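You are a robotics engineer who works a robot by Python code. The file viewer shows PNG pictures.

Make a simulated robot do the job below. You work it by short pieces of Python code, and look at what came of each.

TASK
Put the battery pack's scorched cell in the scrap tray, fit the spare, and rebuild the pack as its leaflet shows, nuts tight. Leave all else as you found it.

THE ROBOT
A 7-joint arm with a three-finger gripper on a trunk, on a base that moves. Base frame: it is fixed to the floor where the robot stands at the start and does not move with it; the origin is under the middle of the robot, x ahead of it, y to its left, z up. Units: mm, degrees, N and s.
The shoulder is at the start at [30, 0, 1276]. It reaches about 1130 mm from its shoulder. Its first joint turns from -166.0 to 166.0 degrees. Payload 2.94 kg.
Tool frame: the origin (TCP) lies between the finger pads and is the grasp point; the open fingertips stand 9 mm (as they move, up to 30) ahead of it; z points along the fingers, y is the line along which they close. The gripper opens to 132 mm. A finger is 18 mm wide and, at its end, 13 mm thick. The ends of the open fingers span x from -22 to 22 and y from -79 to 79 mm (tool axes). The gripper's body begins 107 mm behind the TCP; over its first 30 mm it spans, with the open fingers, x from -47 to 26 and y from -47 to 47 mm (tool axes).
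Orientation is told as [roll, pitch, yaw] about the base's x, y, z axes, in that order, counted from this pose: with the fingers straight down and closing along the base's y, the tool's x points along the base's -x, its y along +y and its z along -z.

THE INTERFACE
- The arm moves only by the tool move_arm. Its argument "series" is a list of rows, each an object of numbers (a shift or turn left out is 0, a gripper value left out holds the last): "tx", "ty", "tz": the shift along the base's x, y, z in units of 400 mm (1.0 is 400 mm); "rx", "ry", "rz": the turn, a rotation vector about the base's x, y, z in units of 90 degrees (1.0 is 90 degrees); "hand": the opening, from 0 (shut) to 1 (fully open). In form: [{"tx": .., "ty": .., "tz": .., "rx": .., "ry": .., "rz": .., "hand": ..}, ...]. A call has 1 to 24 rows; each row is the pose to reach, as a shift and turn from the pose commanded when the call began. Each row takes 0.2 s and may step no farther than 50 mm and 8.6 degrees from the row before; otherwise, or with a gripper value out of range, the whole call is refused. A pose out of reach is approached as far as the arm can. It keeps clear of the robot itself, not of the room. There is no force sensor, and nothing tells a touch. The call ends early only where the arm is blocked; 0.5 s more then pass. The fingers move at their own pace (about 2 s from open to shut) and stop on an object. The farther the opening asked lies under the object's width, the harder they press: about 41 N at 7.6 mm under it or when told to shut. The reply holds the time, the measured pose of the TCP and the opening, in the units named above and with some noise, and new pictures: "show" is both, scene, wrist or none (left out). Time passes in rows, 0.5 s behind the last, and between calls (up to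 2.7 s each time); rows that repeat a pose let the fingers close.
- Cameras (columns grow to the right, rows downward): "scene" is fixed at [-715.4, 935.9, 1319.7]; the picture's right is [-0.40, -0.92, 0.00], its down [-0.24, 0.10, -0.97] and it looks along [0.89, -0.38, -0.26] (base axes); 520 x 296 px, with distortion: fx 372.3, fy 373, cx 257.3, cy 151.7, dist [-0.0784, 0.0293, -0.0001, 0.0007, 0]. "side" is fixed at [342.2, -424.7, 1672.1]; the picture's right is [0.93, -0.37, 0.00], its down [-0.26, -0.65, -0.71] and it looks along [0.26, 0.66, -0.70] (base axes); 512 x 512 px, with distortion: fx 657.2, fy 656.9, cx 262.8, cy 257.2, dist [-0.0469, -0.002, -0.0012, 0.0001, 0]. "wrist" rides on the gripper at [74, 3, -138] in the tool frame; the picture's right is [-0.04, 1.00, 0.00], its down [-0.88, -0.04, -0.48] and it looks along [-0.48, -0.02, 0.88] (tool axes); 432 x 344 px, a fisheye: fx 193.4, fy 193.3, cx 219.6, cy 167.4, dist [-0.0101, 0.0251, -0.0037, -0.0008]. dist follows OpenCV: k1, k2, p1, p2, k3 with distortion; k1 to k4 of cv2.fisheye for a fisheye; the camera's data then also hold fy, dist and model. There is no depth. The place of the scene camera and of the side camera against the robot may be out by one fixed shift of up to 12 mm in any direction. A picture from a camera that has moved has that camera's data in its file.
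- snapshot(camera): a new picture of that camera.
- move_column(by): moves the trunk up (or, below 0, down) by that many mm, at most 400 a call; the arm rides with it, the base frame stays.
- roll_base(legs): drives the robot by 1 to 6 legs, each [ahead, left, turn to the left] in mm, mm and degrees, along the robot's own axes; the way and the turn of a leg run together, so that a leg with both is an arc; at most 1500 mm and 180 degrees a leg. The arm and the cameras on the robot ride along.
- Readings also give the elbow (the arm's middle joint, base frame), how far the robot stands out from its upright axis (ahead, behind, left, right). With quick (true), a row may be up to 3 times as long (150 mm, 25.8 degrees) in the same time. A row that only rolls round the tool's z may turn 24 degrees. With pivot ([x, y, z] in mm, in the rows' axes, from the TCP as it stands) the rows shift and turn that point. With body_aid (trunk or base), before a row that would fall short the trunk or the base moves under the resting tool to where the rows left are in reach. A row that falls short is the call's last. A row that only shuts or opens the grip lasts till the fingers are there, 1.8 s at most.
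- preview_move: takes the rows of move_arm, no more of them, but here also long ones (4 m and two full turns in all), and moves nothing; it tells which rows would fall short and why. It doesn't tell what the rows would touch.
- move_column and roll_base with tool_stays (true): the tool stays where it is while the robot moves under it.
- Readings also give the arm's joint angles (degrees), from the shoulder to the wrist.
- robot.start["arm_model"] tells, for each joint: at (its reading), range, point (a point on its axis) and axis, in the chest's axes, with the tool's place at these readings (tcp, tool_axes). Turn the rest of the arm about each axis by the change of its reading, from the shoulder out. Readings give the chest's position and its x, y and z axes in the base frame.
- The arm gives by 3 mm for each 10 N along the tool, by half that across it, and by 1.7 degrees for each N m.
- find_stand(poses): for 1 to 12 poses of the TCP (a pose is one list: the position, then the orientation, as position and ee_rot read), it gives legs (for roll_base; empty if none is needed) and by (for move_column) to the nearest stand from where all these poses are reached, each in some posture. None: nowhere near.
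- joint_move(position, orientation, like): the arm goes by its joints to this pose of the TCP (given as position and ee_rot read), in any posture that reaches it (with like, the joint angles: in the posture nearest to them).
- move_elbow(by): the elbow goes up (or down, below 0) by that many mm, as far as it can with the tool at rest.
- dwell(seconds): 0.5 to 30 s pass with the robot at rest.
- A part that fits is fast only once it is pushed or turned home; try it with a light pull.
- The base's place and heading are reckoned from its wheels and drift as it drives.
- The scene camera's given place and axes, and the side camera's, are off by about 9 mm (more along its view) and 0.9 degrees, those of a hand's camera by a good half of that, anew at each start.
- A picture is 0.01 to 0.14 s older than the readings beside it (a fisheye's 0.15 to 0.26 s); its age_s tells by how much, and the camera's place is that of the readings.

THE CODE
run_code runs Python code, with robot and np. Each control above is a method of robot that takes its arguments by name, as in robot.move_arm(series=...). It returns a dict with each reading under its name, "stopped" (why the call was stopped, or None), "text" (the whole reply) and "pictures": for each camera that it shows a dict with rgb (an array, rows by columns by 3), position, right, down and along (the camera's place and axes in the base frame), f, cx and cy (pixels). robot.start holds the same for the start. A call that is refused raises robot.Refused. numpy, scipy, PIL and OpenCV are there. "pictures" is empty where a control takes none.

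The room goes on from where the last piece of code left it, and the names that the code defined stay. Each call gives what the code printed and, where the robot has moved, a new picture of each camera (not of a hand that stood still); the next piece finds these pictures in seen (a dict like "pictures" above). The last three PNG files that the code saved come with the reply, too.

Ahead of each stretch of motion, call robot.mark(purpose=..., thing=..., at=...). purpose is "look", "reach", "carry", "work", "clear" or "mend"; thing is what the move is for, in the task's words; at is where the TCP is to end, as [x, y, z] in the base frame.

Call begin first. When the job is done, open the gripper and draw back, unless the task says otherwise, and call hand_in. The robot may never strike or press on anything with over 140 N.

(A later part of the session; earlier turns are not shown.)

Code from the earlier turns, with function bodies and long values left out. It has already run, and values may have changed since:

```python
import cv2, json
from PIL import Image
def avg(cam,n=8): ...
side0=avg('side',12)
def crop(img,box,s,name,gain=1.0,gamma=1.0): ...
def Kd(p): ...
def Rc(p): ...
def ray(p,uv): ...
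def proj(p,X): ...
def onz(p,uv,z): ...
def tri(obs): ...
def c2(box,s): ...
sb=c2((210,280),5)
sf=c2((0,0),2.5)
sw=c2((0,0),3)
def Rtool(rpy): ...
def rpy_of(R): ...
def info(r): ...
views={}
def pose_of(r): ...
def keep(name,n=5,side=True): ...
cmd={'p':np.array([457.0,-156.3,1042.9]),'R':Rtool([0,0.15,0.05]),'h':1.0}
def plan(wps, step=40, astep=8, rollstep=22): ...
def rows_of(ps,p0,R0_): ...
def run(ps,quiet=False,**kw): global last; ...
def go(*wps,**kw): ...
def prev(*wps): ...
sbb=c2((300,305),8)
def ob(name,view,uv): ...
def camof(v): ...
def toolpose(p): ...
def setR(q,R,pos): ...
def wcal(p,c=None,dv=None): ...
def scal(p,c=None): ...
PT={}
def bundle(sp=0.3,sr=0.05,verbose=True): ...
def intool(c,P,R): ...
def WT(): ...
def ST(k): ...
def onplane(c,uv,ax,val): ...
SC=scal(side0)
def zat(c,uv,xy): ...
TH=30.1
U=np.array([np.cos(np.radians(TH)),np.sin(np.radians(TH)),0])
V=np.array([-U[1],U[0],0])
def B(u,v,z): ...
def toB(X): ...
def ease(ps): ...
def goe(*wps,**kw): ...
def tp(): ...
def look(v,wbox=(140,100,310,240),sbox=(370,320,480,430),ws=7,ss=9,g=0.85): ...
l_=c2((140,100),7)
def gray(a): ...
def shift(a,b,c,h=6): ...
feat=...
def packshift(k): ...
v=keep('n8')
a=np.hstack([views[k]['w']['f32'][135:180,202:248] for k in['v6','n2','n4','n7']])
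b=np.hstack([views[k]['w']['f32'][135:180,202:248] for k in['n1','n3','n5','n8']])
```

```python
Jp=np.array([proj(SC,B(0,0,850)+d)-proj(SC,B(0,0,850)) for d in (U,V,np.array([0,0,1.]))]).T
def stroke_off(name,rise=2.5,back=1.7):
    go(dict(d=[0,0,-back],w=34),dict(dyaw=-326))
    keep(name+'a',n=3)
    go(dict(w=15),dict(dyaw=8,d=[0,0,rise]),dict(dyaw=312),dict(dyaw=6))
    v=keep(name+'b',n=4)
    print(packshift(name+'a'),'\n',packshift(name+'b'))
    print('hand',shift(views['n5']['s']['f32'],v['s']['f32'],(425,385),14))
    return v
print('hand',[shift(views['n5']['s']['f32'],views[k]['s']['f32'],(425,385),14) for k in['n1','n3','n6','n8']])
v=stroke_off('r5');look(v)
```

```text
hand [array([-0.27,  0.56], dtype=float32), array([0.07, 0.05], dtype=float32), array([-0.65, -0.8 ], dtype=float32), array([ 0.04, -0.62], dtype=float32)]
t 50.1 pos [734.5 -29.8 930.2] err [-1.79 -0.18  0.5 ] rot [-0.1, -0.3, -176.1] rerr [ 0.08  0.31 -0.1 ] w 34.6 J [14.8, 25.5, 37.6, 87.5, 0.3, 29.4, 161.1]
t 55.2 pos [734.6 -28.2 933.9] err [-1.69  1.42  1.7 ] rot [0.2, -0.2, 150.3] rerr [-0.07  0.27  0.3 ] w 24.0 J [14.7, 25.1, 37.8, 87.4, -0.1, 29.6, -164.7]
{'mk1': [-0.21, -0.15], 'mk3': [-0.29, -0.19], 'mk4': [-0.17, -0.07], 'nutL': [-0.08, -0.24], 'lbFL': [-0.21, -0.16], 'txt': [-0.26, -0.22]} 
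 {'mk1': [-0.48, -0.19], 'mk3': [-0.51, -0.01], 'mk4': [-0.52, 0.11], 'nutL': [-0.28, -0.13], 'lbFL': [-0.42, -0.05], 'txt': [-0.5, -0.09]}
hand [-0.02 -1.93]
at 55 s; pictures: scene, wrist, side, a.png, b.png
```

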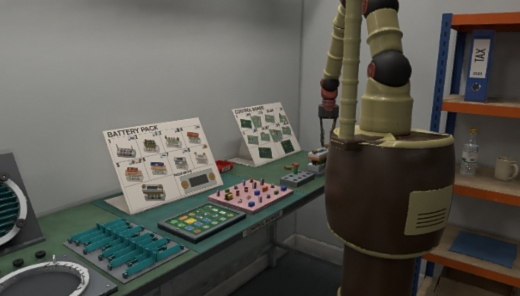

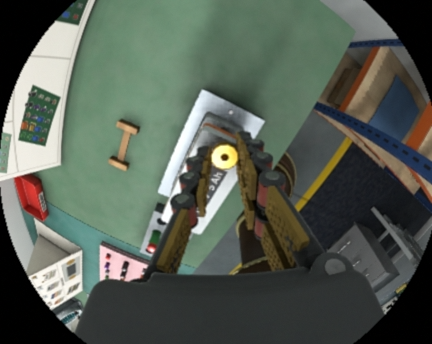

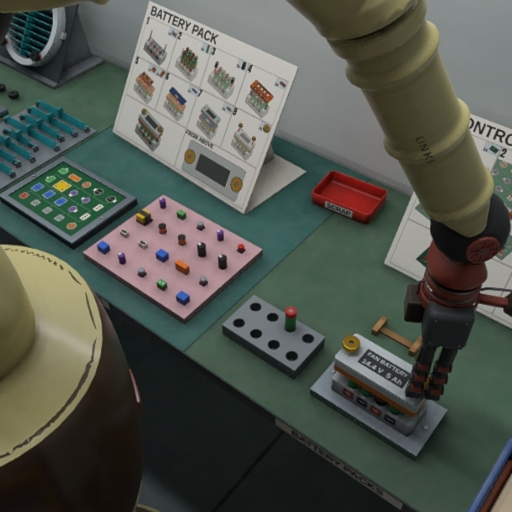

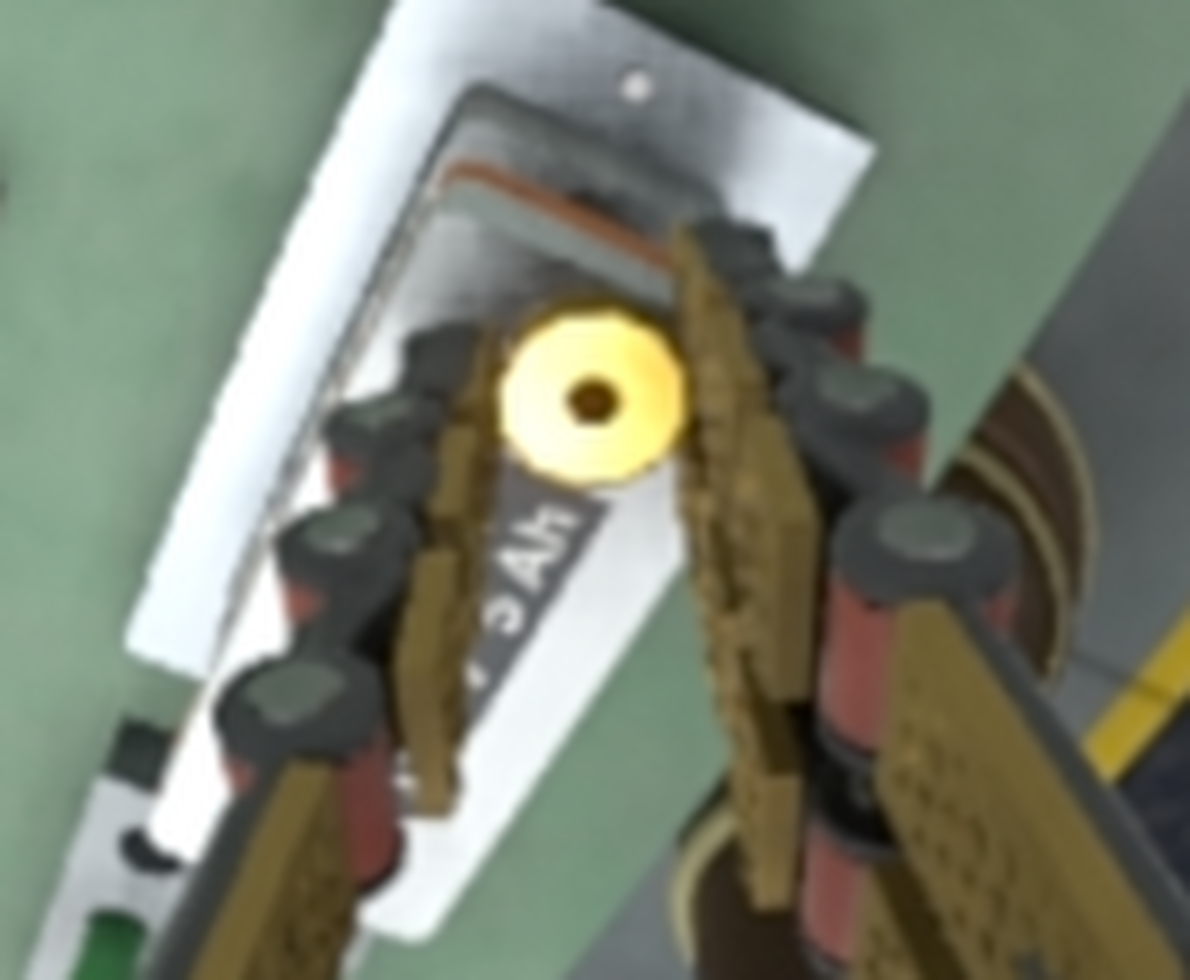

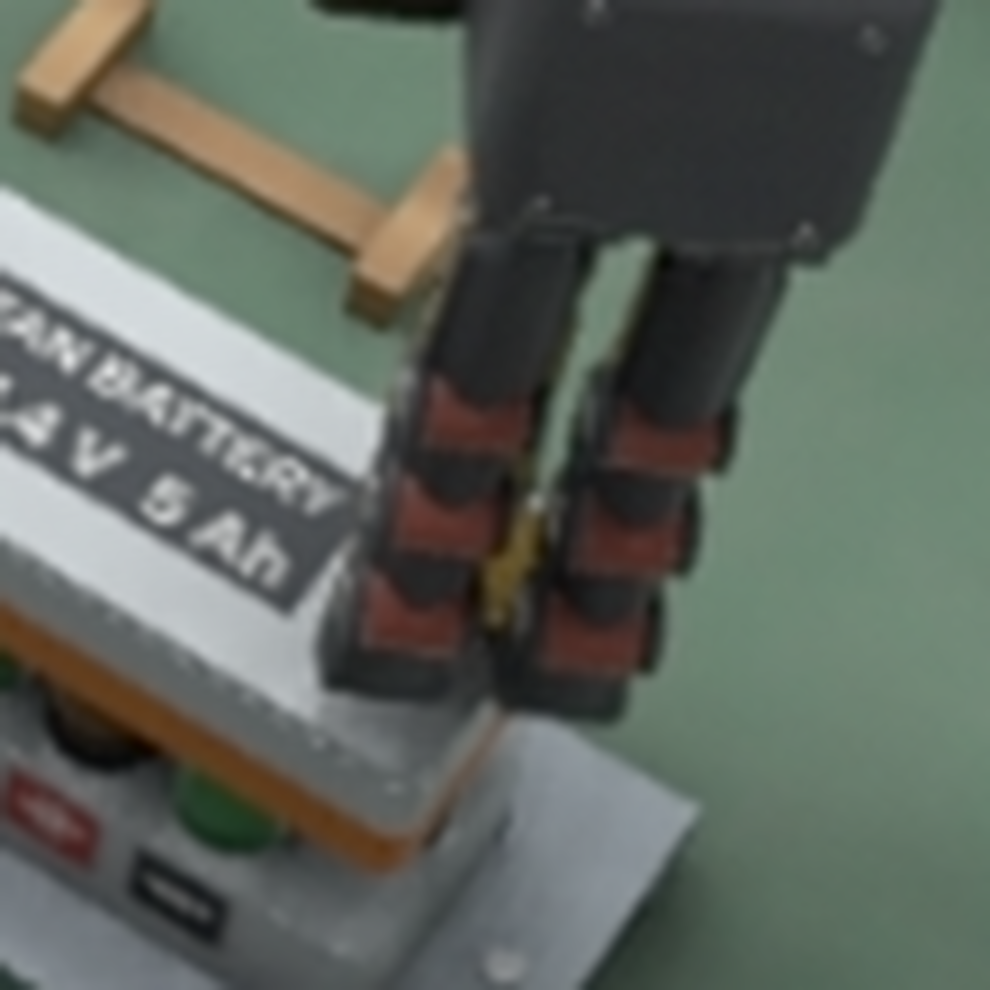

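```python
robot.mark(purpose='carry',thing='right nut',at=list(B(0,-58,962)))
go(dict(d=[0,0,5],n=2))
v=keep('r6',n=3);print(packshift('r6'),shift(views['r5b']['s']['f32'],v['s']['f32'],(425,385),14))
ZB=801.5
for n in PT: print(n,toB(PT[n]),end='; ')
print()
print('edge',toB(onz(SC,[sf(462,875),sf(1000,1258)],ZB)),'leaf',toB(onz(SC,[sf(962,657),sf(1280,822)],ZB)),'leaf top',toB(onz(SC,sf(1123,266),1070)))
W3=wcal(views['v3']['w']);print('leaf',toB(onz(W3,[sw(1119,127),sw(979,657)],ZB)),'end',toB(onz(W3,[sw(530,673),sw(800,680)],ZB)))
print('tray',toB(onz(SC,[sf(781,482),sf(830,428),sf(968,480),sf(920,537)],ZB+25)))
img=np.clip(side0['f32']*1.2,0,255).astype(np.uint8);img=cv2.resize(img[180:512,200:512],None,fx=4,fy=4,interpolation=cv2.INTER_CUBIC)
for u in range(-50,251,50):
    for vv in range(-250,351,50):
        q=(proj(SC,B(u,vv,ZB))-[200,180]+.5)*4
        cv2.circle(img,(int(q[0]),int(q[1])),3,(255,255,0),-1);cv2.putText(img,f'{u},{vv}',(int(q[0])+3,int(q[1])-3),0,0.45,(255,255,0),1)
Image.fromarray(img).save('c.png')
```

```text
t 55.9 pos [735.9 -29.1 938.1] err [-0.39  0.52  0.9 ] rot [0.3, -0.2, 150.0] rerr [-0.16  0.32  0.  ] w 24.0 J [14.6, 24.7, 37.6, 87.5, -0.1, 30.1, -164.6]
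{'mk1': [-0.48, -0.2], 'mk3': [-0.54, -0.05], 'mk4': [-0.49, 0.07], 'nutL': [-0.26, -0.14], 'lbFL': [-0.41, -0.05], 'txt': [-0.52, -0.1]} [ 0.98 -2.25]
h11 [-22.03 253.16 825.21]; h12 [-22.19 217.01 825.29]; h13 [-22.14 181.03 825.46]; h14 [-22.11 144.91 825.57]; h21 [ 22.01 253.14 825.36]; h22 [ 21.75 216.7  825.61]; h24 [ 21.78 145.03 825.75]; spare [ 21.92 181.03 868.21]; plFL [-48.42  90.84 816.54]; plFR [-47.9  -92.43 815.15]; plBR [ 47.8  -92.33 816.74]; lbFL [-14.58  36.17 895.92]; lbFR [-14.74 -37.02 894.62]; lbBR [ 14.6  -37.35 895.22]; lbBL [ 14.53  35.95 894.97]; nutL [  0.    57.82 907.27]; nutR [ -0.   -57.82 907.9 ]; pinkFR [-67.85 331.84 818.4 ]; pinkBR [140.1  332.7  819.52]; scrR [  2.83 -80.54 813.69]; rackFL [-41.95 271.54 826.7 ]; rackFR [-42.09 125.23 824.89]; mk4 [-30.24 -36.82 833.17]; mk3 [-29.91 -12.61 831.89]; mk2 [-30.44  10.87 833.1 ]; mk1 [-30.82  34.46 833.96]; rackBR [ 42.08 125.82 824.14]; plBL [ 47.38  90.52 817.32]; rsFL [111.09  79.03 813.59]; rsBL [146.49  78.09 815.6 ]; rsFR [111.56  -0.23 812.45]; rsBR [146.63  -0.22 816.28]; rackBL [ 41.1  271.83 825.31]; 
edge [[-106.02  297.75  801.5 ]
 [-115.23 -108.2   801.5 ]] leaf [[ 270.78  146.68  801.5 ]
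 [ 269.33 -103.62  801.5 ]] leaf top [ 405.33  143.64 1070.  ]
leaf [[ 267.56  147.44  801.5 ]
 [ 270.35 -278.61  801.5 ]] end [[-111.16 -297.84  801.5 ]
 [ 106.87 -296.72  801.5 ]]
tray [[327.75 352.22 826.5 ]
 [411.53 361.38 826.5 ]
 [424.35 236.32 826.5 ]
 [340.26 229.57 826.5 ]]
at 56 s; pictures: scene, wrist, side, c.png
```

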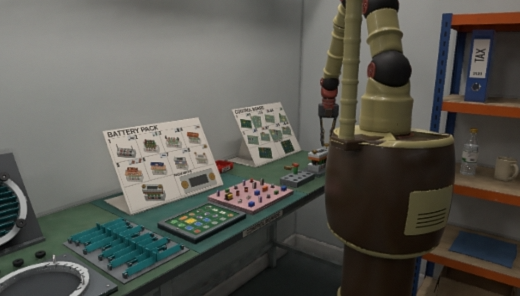

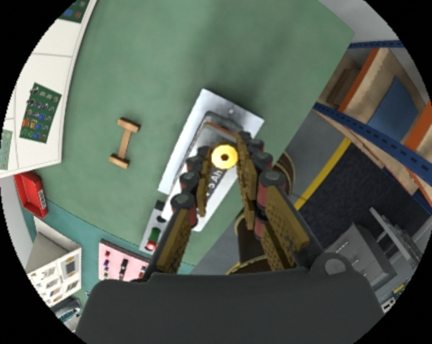

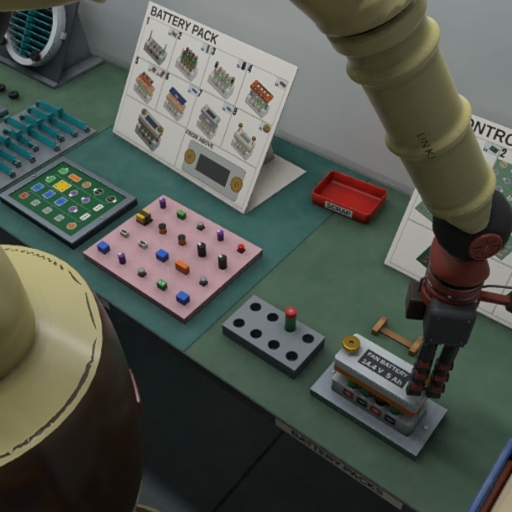

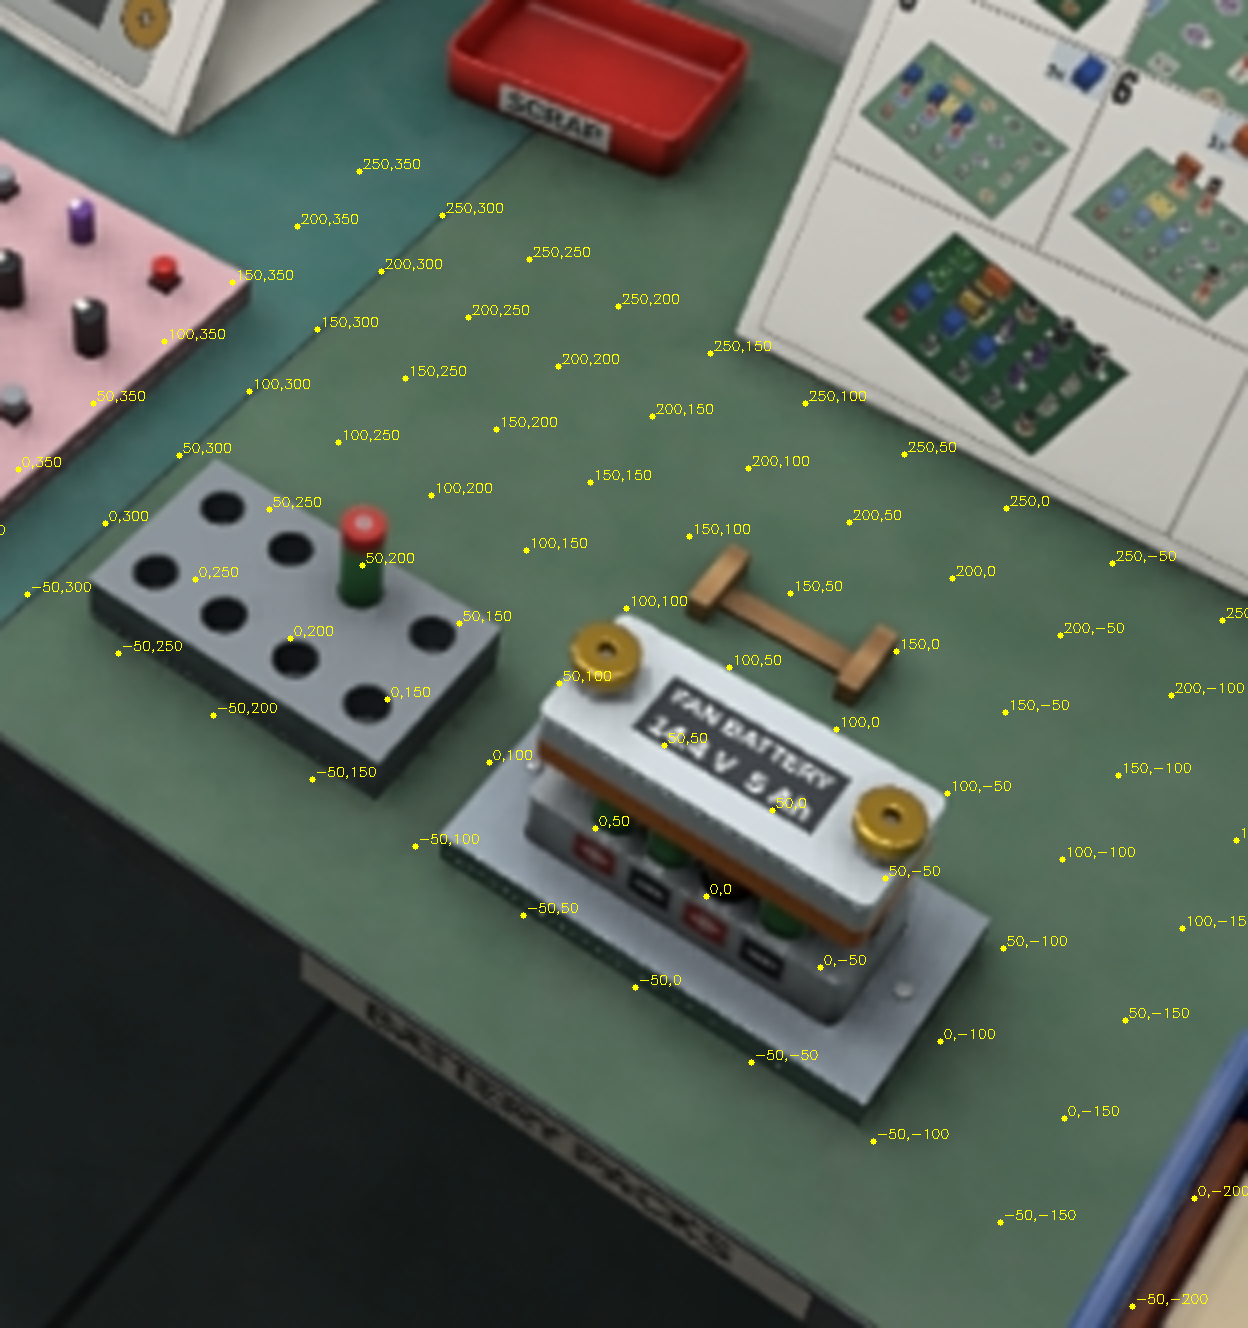

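```python
def tool_pt(uv,z=None,x=None):
    return onplane(WT(),uv,2,z) if z is not None else onplane(WT(),uv,0,x)
print(tool_pt(l_(593,400),x=0),tool_pt(l_(596,396),x=0))
OFF=np.array([-1.2,0.7,1.5])
def Bc(u,v,z): return B(u,v,z)-OFF
robot.mark(purpose='carry',thing='right nut',at=list(B(-40,-150,835)))
ps=plan([dict(p=Bc(0,-58,956),step=10),dict(p=Bc(-15,-100,962),dyaw=-35,astep=18,step=25),dict(p=Bc(-38,-145,925),dyaw=-55,astep=19,step=25),dict(p=Bc(-40,-150,850),dyaw=-60,astep=20,step=26),dict(p=Bc(-40,-150,838),step=8)])
run(ease(ps),quick=True)
v=keep('p1');look(v,sbox=(400,380,500,490))
```

```text
[ 0.    0.27 20.88] [ 0.    0.69 22.07]
t 59.3 pos [ 748.4 -131.1  836.8] err [ 0.18 -1.02  0.3 ] rot [0.1, 0.0, 0.2] rerr [0.1 0.  0.2] w 24.0 J [23.8, 39.8, 37.3, 75.5, 0.3, 27.1, -24.1]
at 59 s; pictures: scene, wrist, side, a.png, b.png
```

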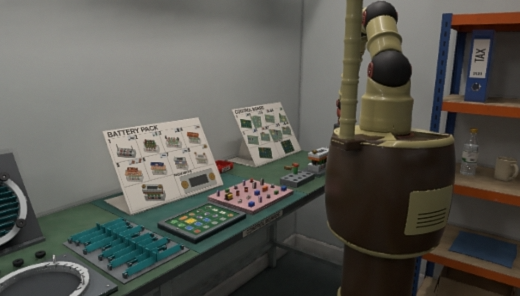

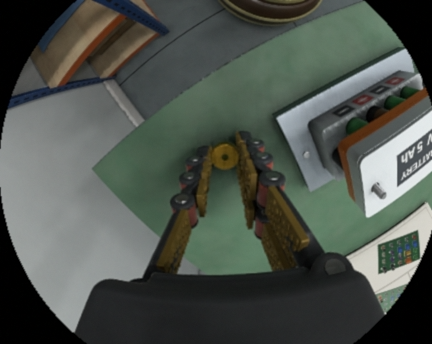

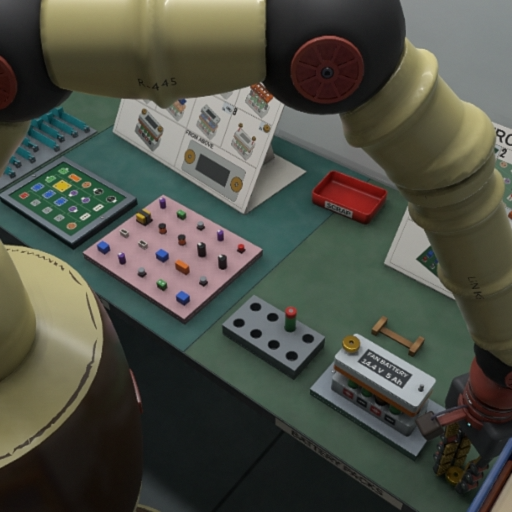

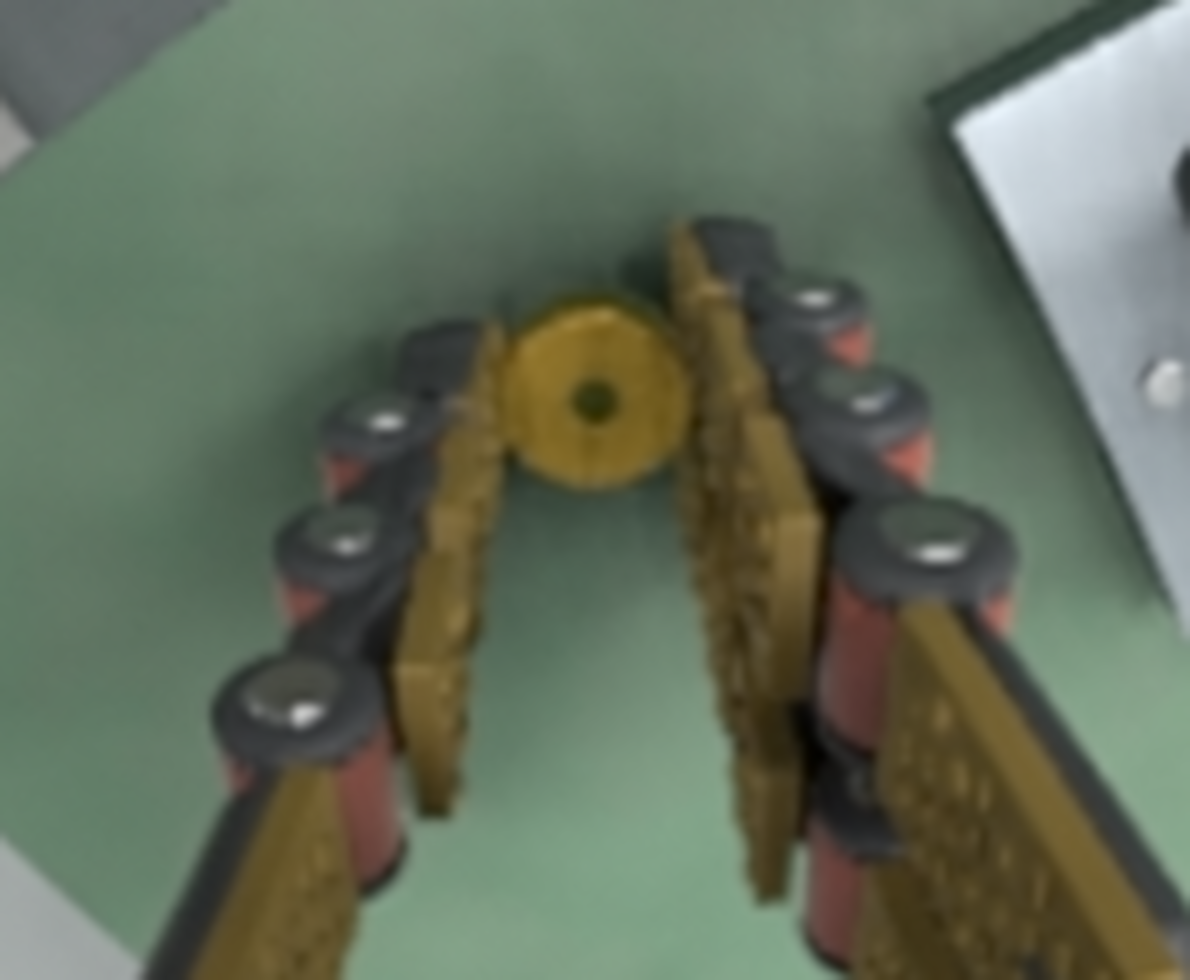

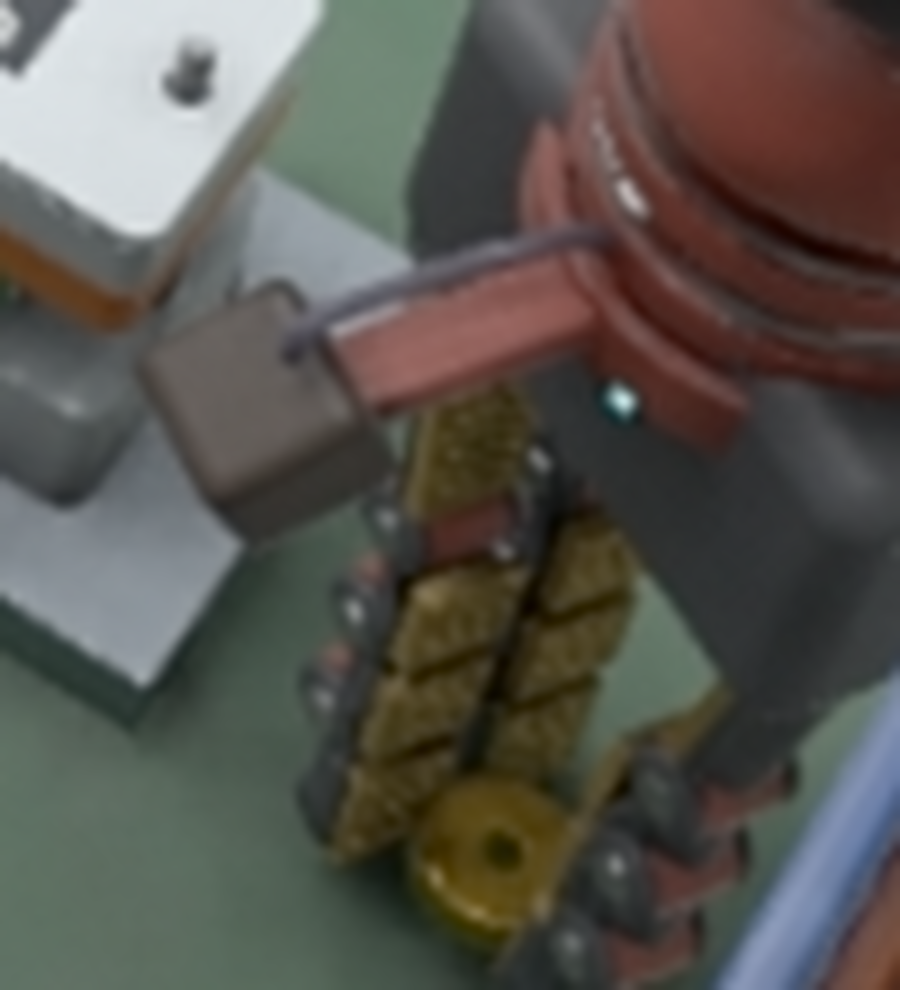

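```python
go(dict(d=[0,0,-1.8]),quiet=True)
robot.mark(purpose='clear',thing='right nut',at=list(B(-40,-150,900)))
go(dict(w=38),quiet=True)
NUT_R_PARK=cmd['p'].copy()
robot.mark(purpose='reach',thing='left nut',at=list(B(0,58,928)))
ps=plan([dict(p=Bc(-40,-150,870),step=18),dict(p=Bc(-35,-125,950),dyaw=-40,astep=20,step=40),dict(p=Bc(-15,-40,975),dyaw=-55,astep=20,step=40),dict(p=Bc(0,50,962),dyaw=-60,astep=20,step=40),dict(p=Bc(0,58,945),dyaw=-11,astep=20,step=20),dict(p=Bc(0,58,927.5),step=10)])
run(ease(ps),quick=True)
P,R=tp()
v=keep('l0');look(v,sbox=(300,290,410,400))
```

```text
t 65.1 pos [677.3  70.7 927.8] err [-1.22  0.76  1.8 ] rot [0.0, 0.0, -165.9] rerr [0.  0.  0.1] w 38.0 J [5.0, 17.5, 42.8, 97.0, 0.1, 22.5, 160.9]
tool [676.57  70.83 926.5 ] B [ -0.55  58.54 926.5 ] rpy [  -0.04   -0.15 -166.08] off [-1.94  0.89  0.5 ]
at 65 s; pictures: scene, wrist, side, a.png, b.png
```

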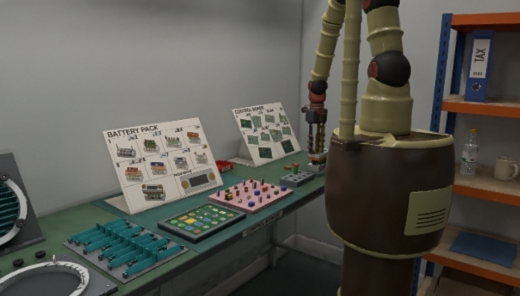

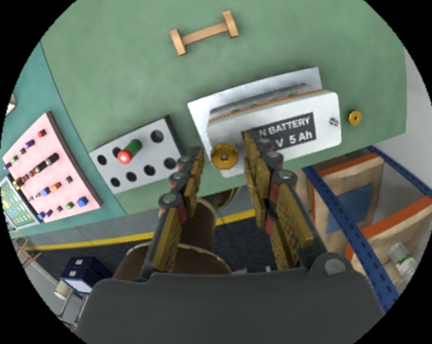

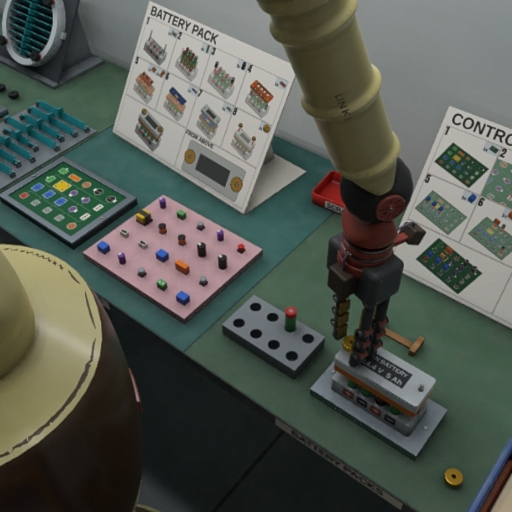

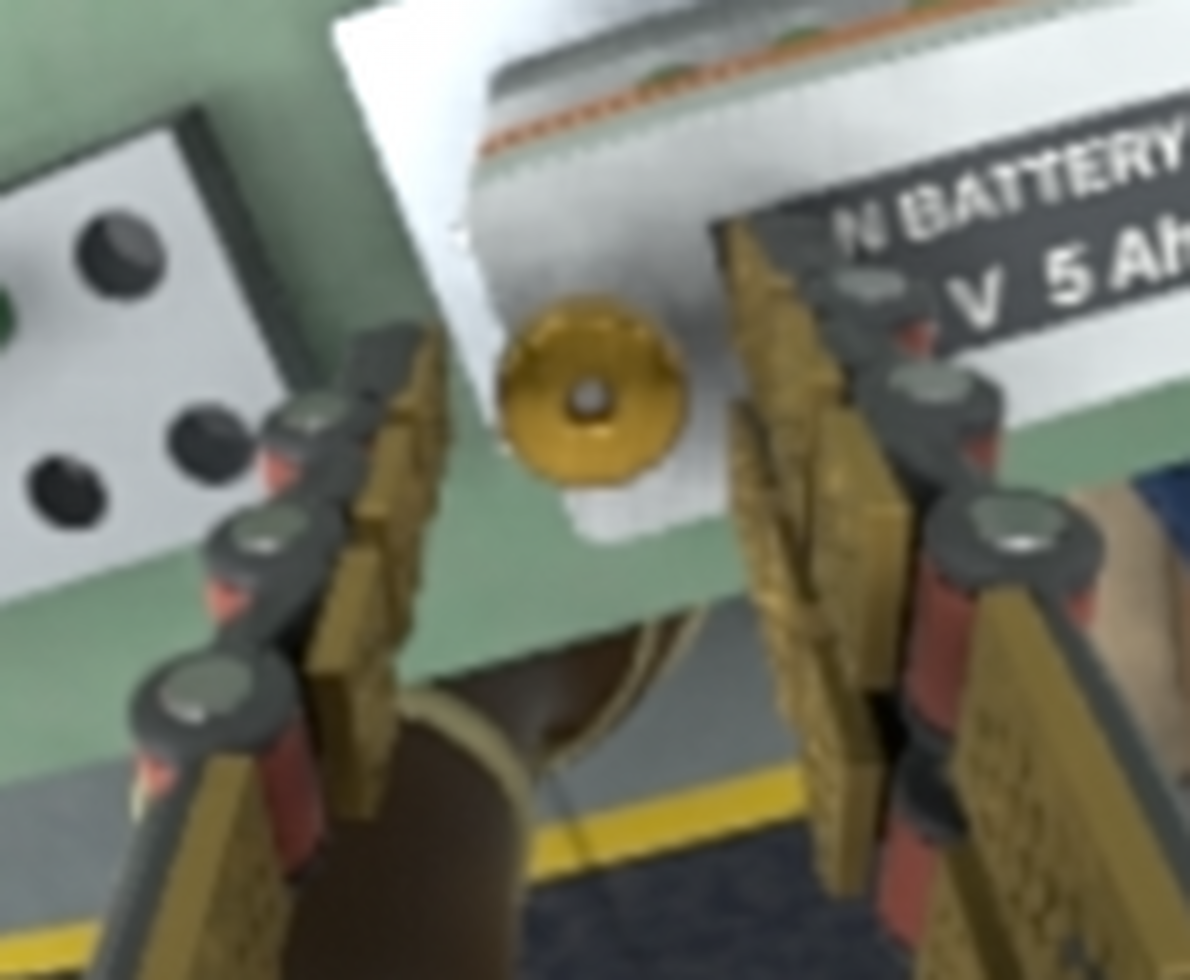

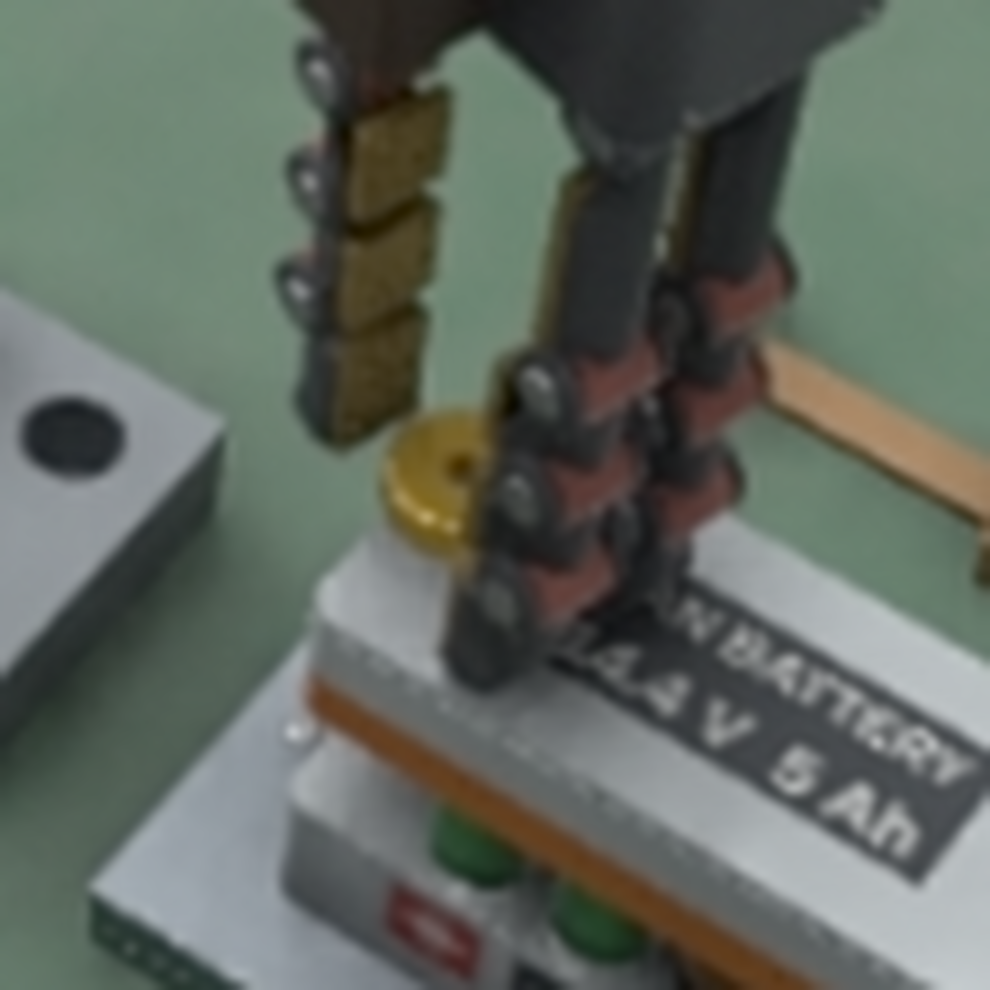

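```python
robot.mark(purpose='work',thing='left nut',at=list(B(0,58,932)))
for i in range(4):
    if i: go(dict(w=34),dict(dyaw=-328),quiet=True)
    go(dict(w=15),dict(dyaw=8,d=[0,0,0.8 if i<3 else 2.5]),dict(dyaw=314,astep=23),dict(dyaw=6))
    v=keep(f'l{i+1}',n=3)
    print(np.round(shift(views['l1']['s']['f32'],v['s']['f32'],(350,345),14),2),[np.round(shift(side0['f32'],v['s']['f32'],feat[n]).astype(float),2) for n in['mk1','mk4','txt']])
look(v,sbox=(300,290,410,400))
a=np.hstack([views[k]['w']['f32'][135:180,202:248] for k in['l1','l2','l3','l4']]);crop(a,(0,0,184,45),8,'c.png',1,1)
```

```text
t 69.7 pos [677.8  70.4 928.1] err [-0.72  0.46  1.3 ] rot [0.1, -0.3, 162.0] rerr [-0.    0.32  0.  ] w 23.9 J [5.0, 17.3, 43.0, 96.7, 0.2, 23.0, -167.1]
[0. 0.] [array([-0.47,  0.11]), array([-0.27,  0.26]), array([-0.45,  0.12])]
t 78.4 pos [677.9  72.2 929.4] err [-0.62  2.26  1.8 ] rot [0.1, -0.1, 162.0] rerr [-0.06  0.13  0.  ] w 24.0 J [4.9, 17.2, 43.0, 97.1, -0.1, 22.5, -166.8]
[-0.77  0.04] [array([-0.29,  0.2 ]), array([0.03, 0.15]), array([-0.33,  0.03])]
t 87.1 pos [677.3  72.4 931.1] err [-1.22  2.46  2.7 ] rot [-0.1, -0.1, 162.3] rerr [0.13 0.06 0.3 ] w 24.5 J [5.1, 17.1, 42.9, 97.0, 0.6, 22.8, -167.8]
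[-0.57 -0.89] [array([-0.32,  0.14]), array([-0.21,  0.03]), array([-0.47, -0.12])]
t 96.1 pos [678.1  71.3 931.5] err [-0.42  1.36  0.6 ] rot [-0.2, -0.1, 162.1] rerr [0.22 0.03 0.1 ] w 24.1 J [5.2, 16.8, 43.0, 97.1, 0.6, 22.8, -167.7]
[ 0.43 -0.93] [array([-0.22, -0.14]), array([ 0.01, -0.07]), array([ 0.03, -0.18])]
at 96 s; pictures: scene, wrist, side, a.png, b.png, c.png
```

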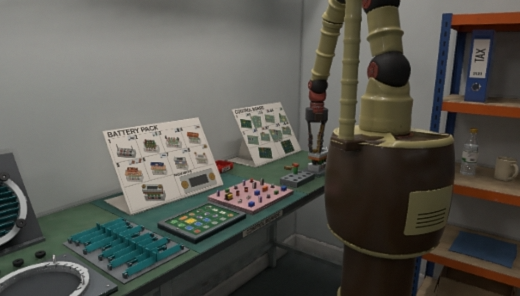

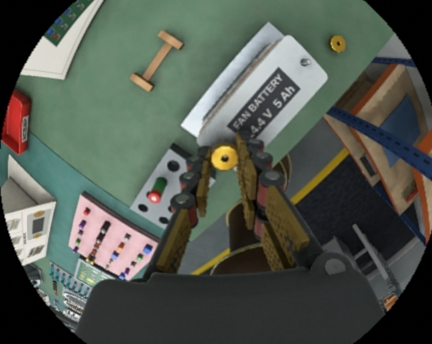

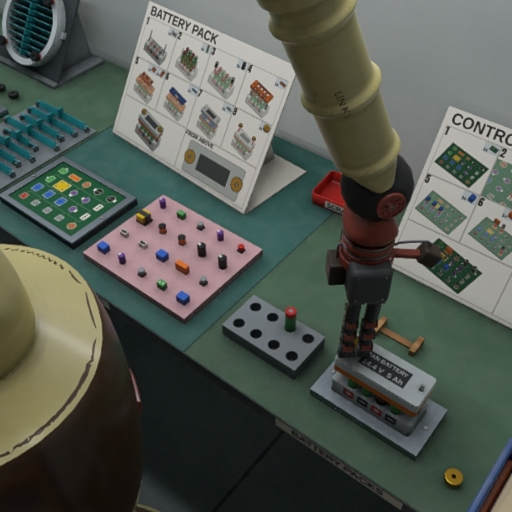

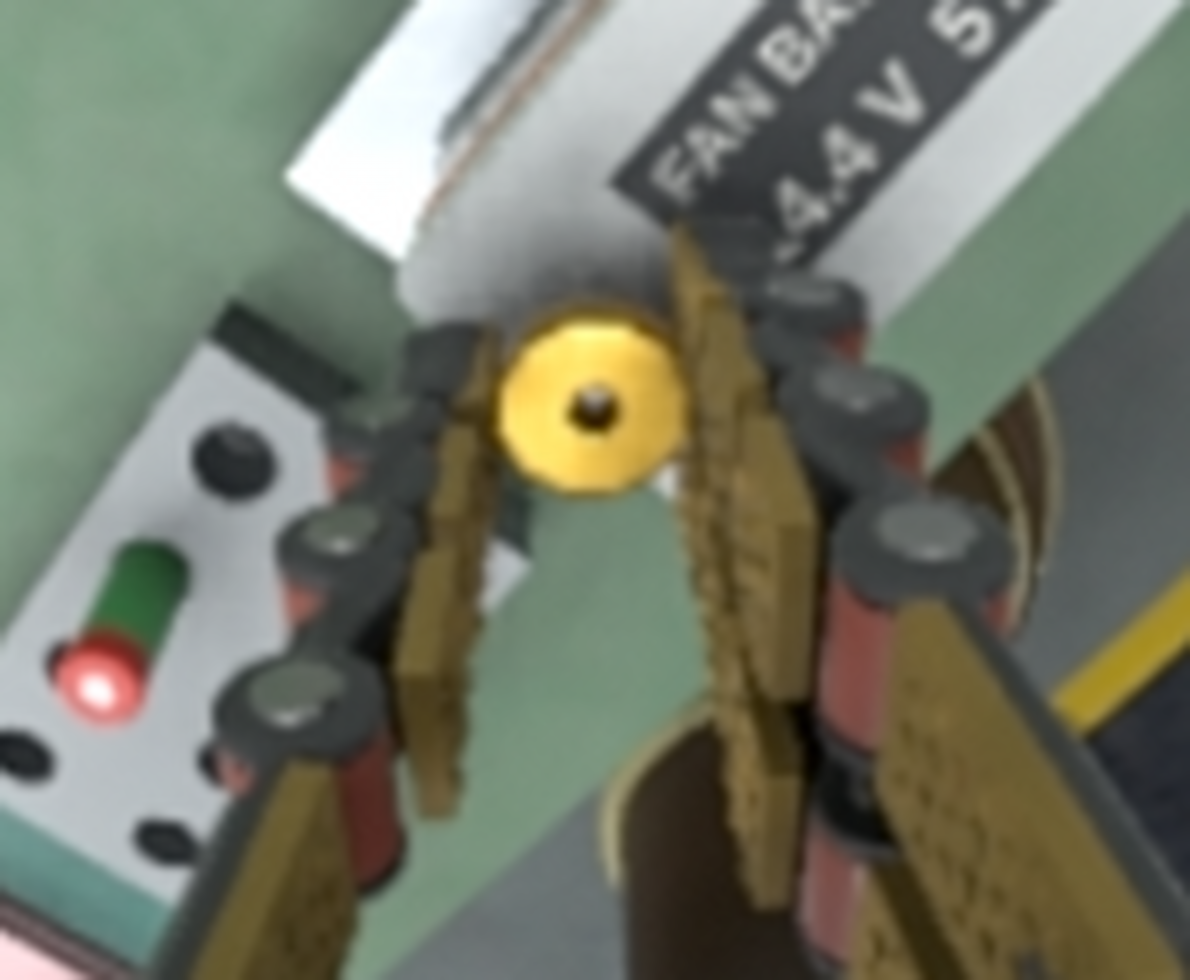

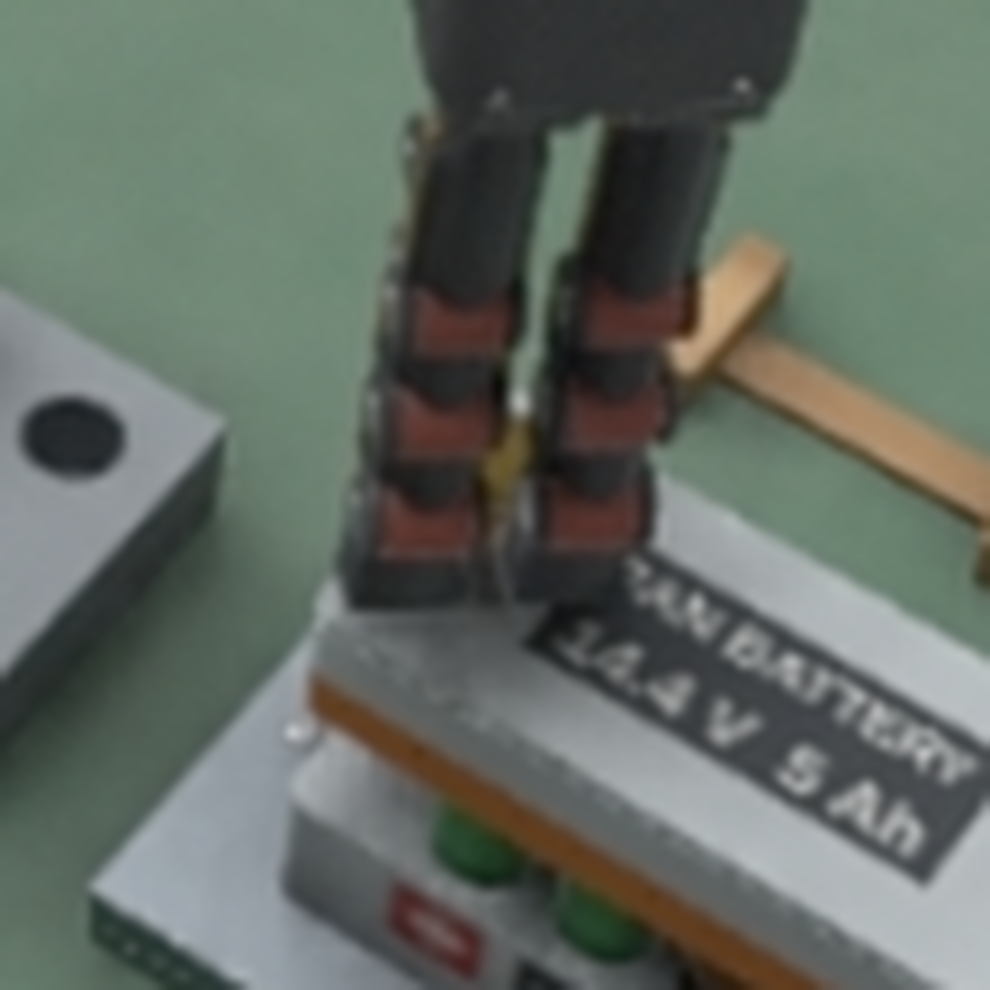

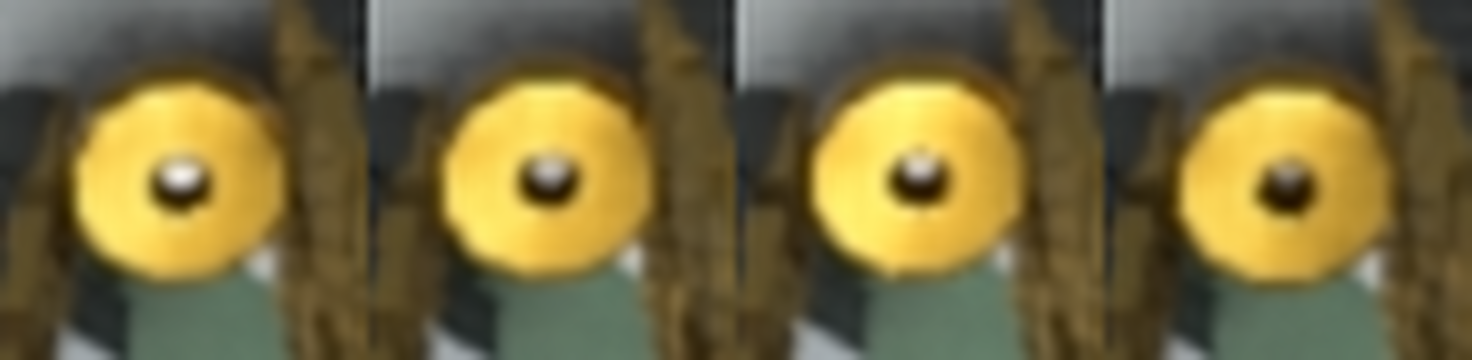

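```python
go(dict(d=[0,0,-1.7],w=34),dict(dyaw=-328),quiet=True)
go(dict(w=15),dict(dyaw=8,d=[0,0,2.5]),dict(dyaw=314,astep=23),dict(dyaw=6),dict(d=[0,0,3],n=2))
v=keep('l5',n=3)
print(np.round(shift(views['l1']['s']['f32'],v['s']['f32'],(350,345),14),2),[np.round(shift(side0['f32'],v['s']['f32'],feat[n]).astype(float),2) for n in['mk1','mk4','txt']])
look(v,sbox=(300,290,410,400))
```

```text
t 104.9 pos [677.8  72.4 936.6] err [-0.72  2.46  1.9 ] rot [0.0, 0.0, 162.0] rerr [0. 0. 0.] w 24.1 J [5.0, 16.3, 43.1, 97.1, 0.1, 23.3, -167.1]
[ 0.42 -3.37] [array([-0.31, -0.02]), array([-0.05, -0.04]), array([-0.28, -0.09])]
at 105 s; pictures: scene, wrist, side, a.png, b.png
```

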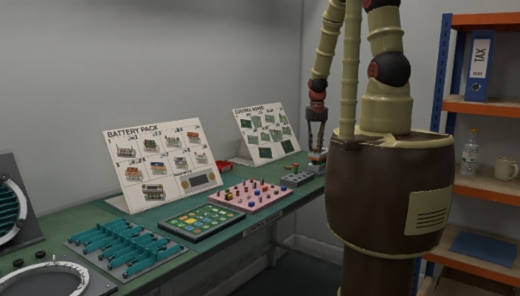

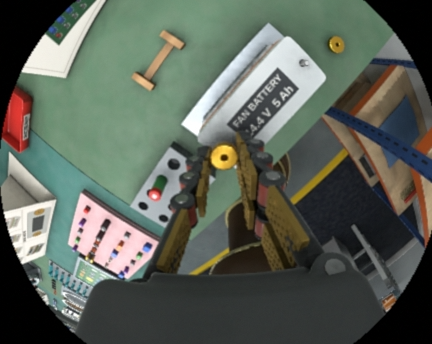

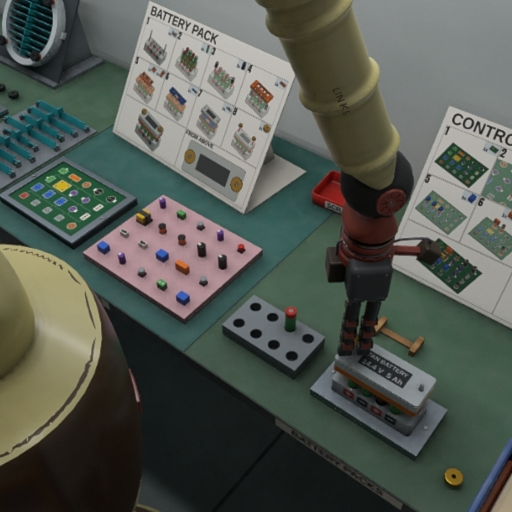

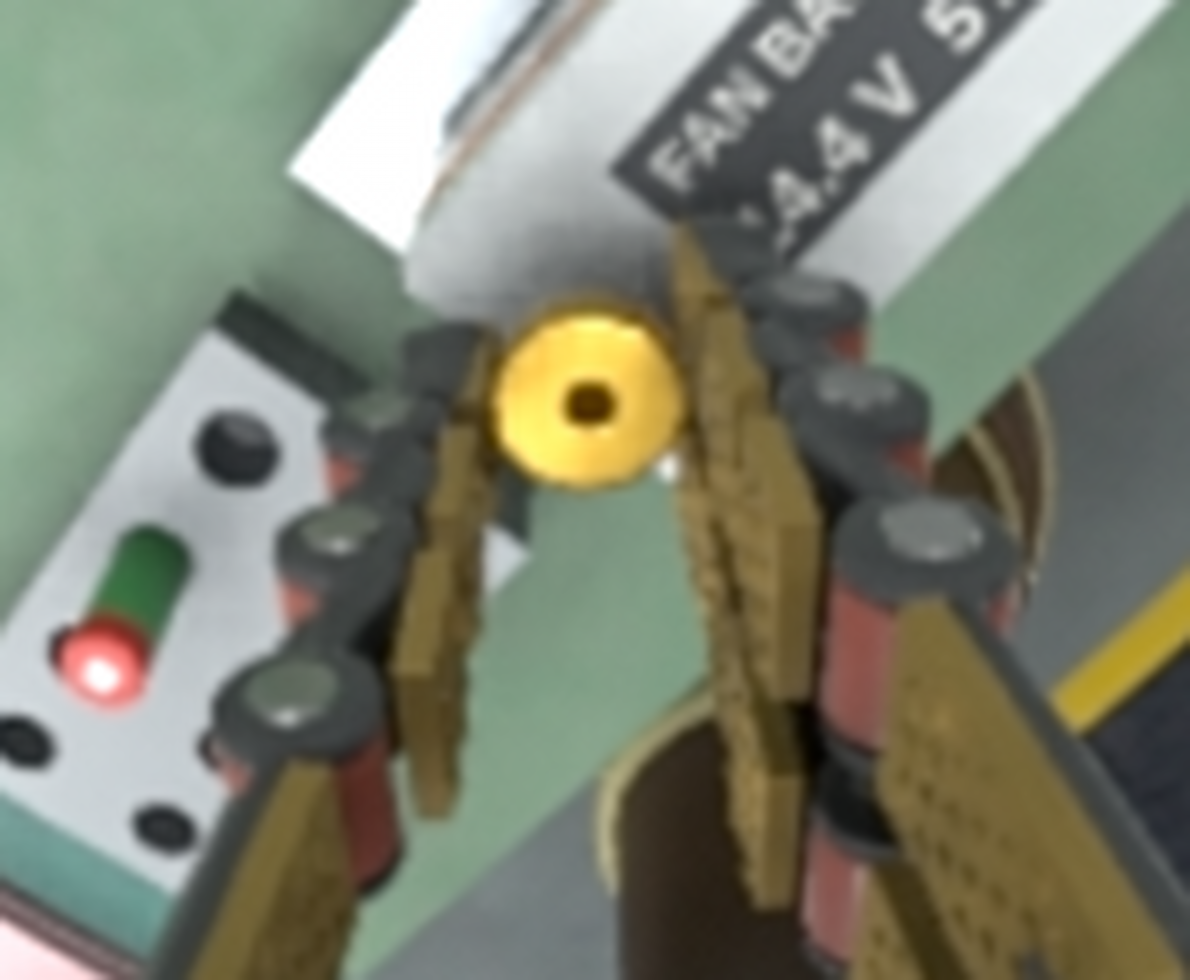

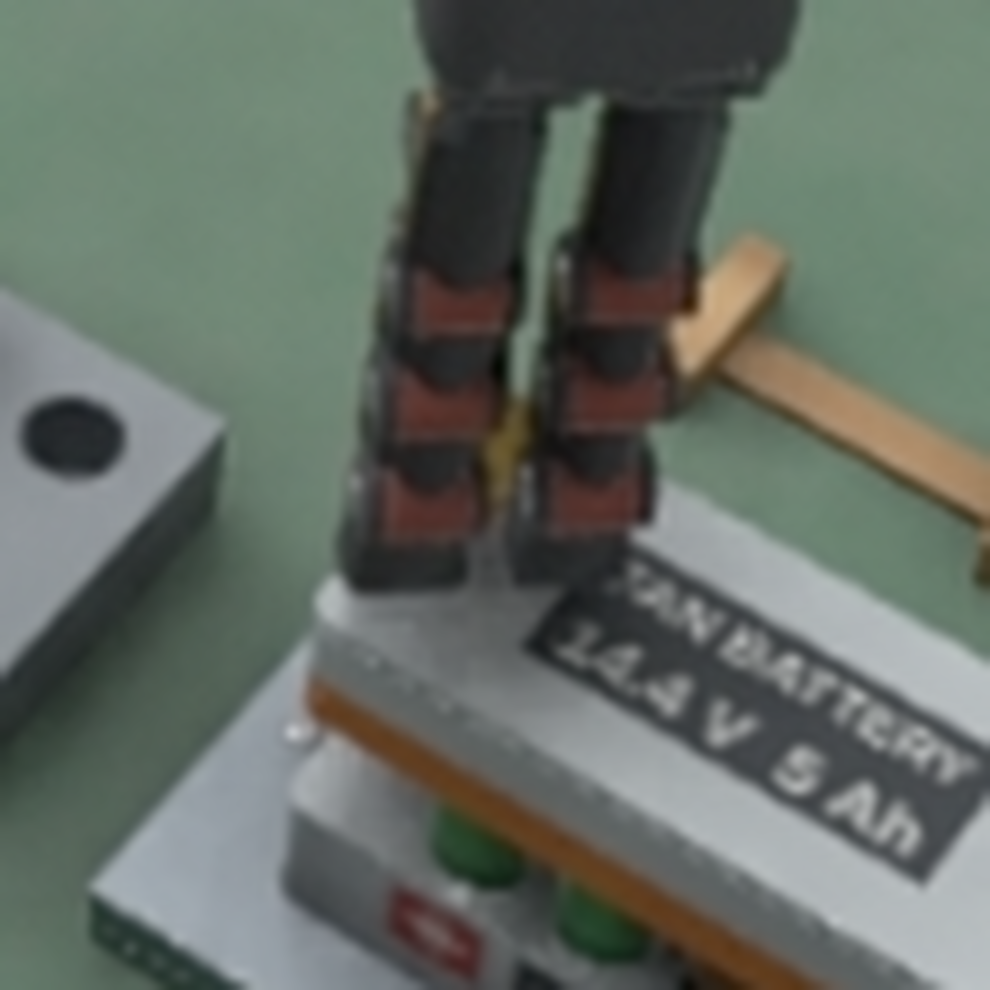

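```python
print(tool_pt(l_(589,403),x=0))
robot.mark(purpose='carry',thing='left nut',at=list(B(25,-150,835)))
ps=plan([dict(p=Bc(0,58,957),step=11),dict(p=Bc(5,20,965),dyaw=-20,astep=20,step=40),dict(p=Bc(18,-100,962),dyaw=-55,astep=20,step=40),dict(p=Bc(25,-145,925),dyaw=-30,astep=19,step=30),dict(p=Bc(25,-150,850),dyaw=-27,astep=20,step=26),dict(p=Bc(25,-150,835.7),step=8)])
run(ease(ps),quick=True)
v=keep('p2',n=3)
robot.mark(purpose='clear',thing='left nut',at=list(B(25,-150,900)))
go(dict(w=38),quiet=True)
robot.mark(purpose='reach',thing='cover',at=list(B(0,0,960)))
ps=plan([dict(p=Bc(25,-150,870),step=18),dict(p=Bc(20,-125,950),dyaw=-30,astep=20,step=40,w=60),dict(p=Bc(5,-40,975),dyaw=-50,astep=20,step=40,w=80),dict(p=Bc(0,0,955),yaw=TH-90,astep=20,step=25)])
run(ease(ps),quick=True)
P,R=tp()
v=keep('c0');look(v,wbox=(110,20,340,250),ws=5,sbox=(320,300,480,490),ss=6)
```

```text
[-0.   -0.27 20.01]
t 108.9 pos [802.6 -97.  835.6] err [-1.86  0.48  1.4 ] rot [0.0, -0.1, 30.0] rerr [ 0.05 -0.09  0.  ] w 24.1 J [19.1, 44.2, 34.9, 69.1, 0.3, 31.4, -49.3]
t 113.3 pos [704.8  20.4 954.7] err [-2.8   0.64  1.2 ] rot [-0.1, -0.2, -59.7] rerr [-0.22 -0.01  0.2 ] w 80.4 J [10.2, 18.0, 40.5, 93.3, -0.4, 27.9, 50.0]
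tool [705.84  19.85 955.15] B [ -0.79  -0.24 955.15] rpy [ -0.16  -0.27 -59.69] off [-1.76  0.09  1.65]
at 113 s; pictures: scene, wrist, side, a.png, b.png
```

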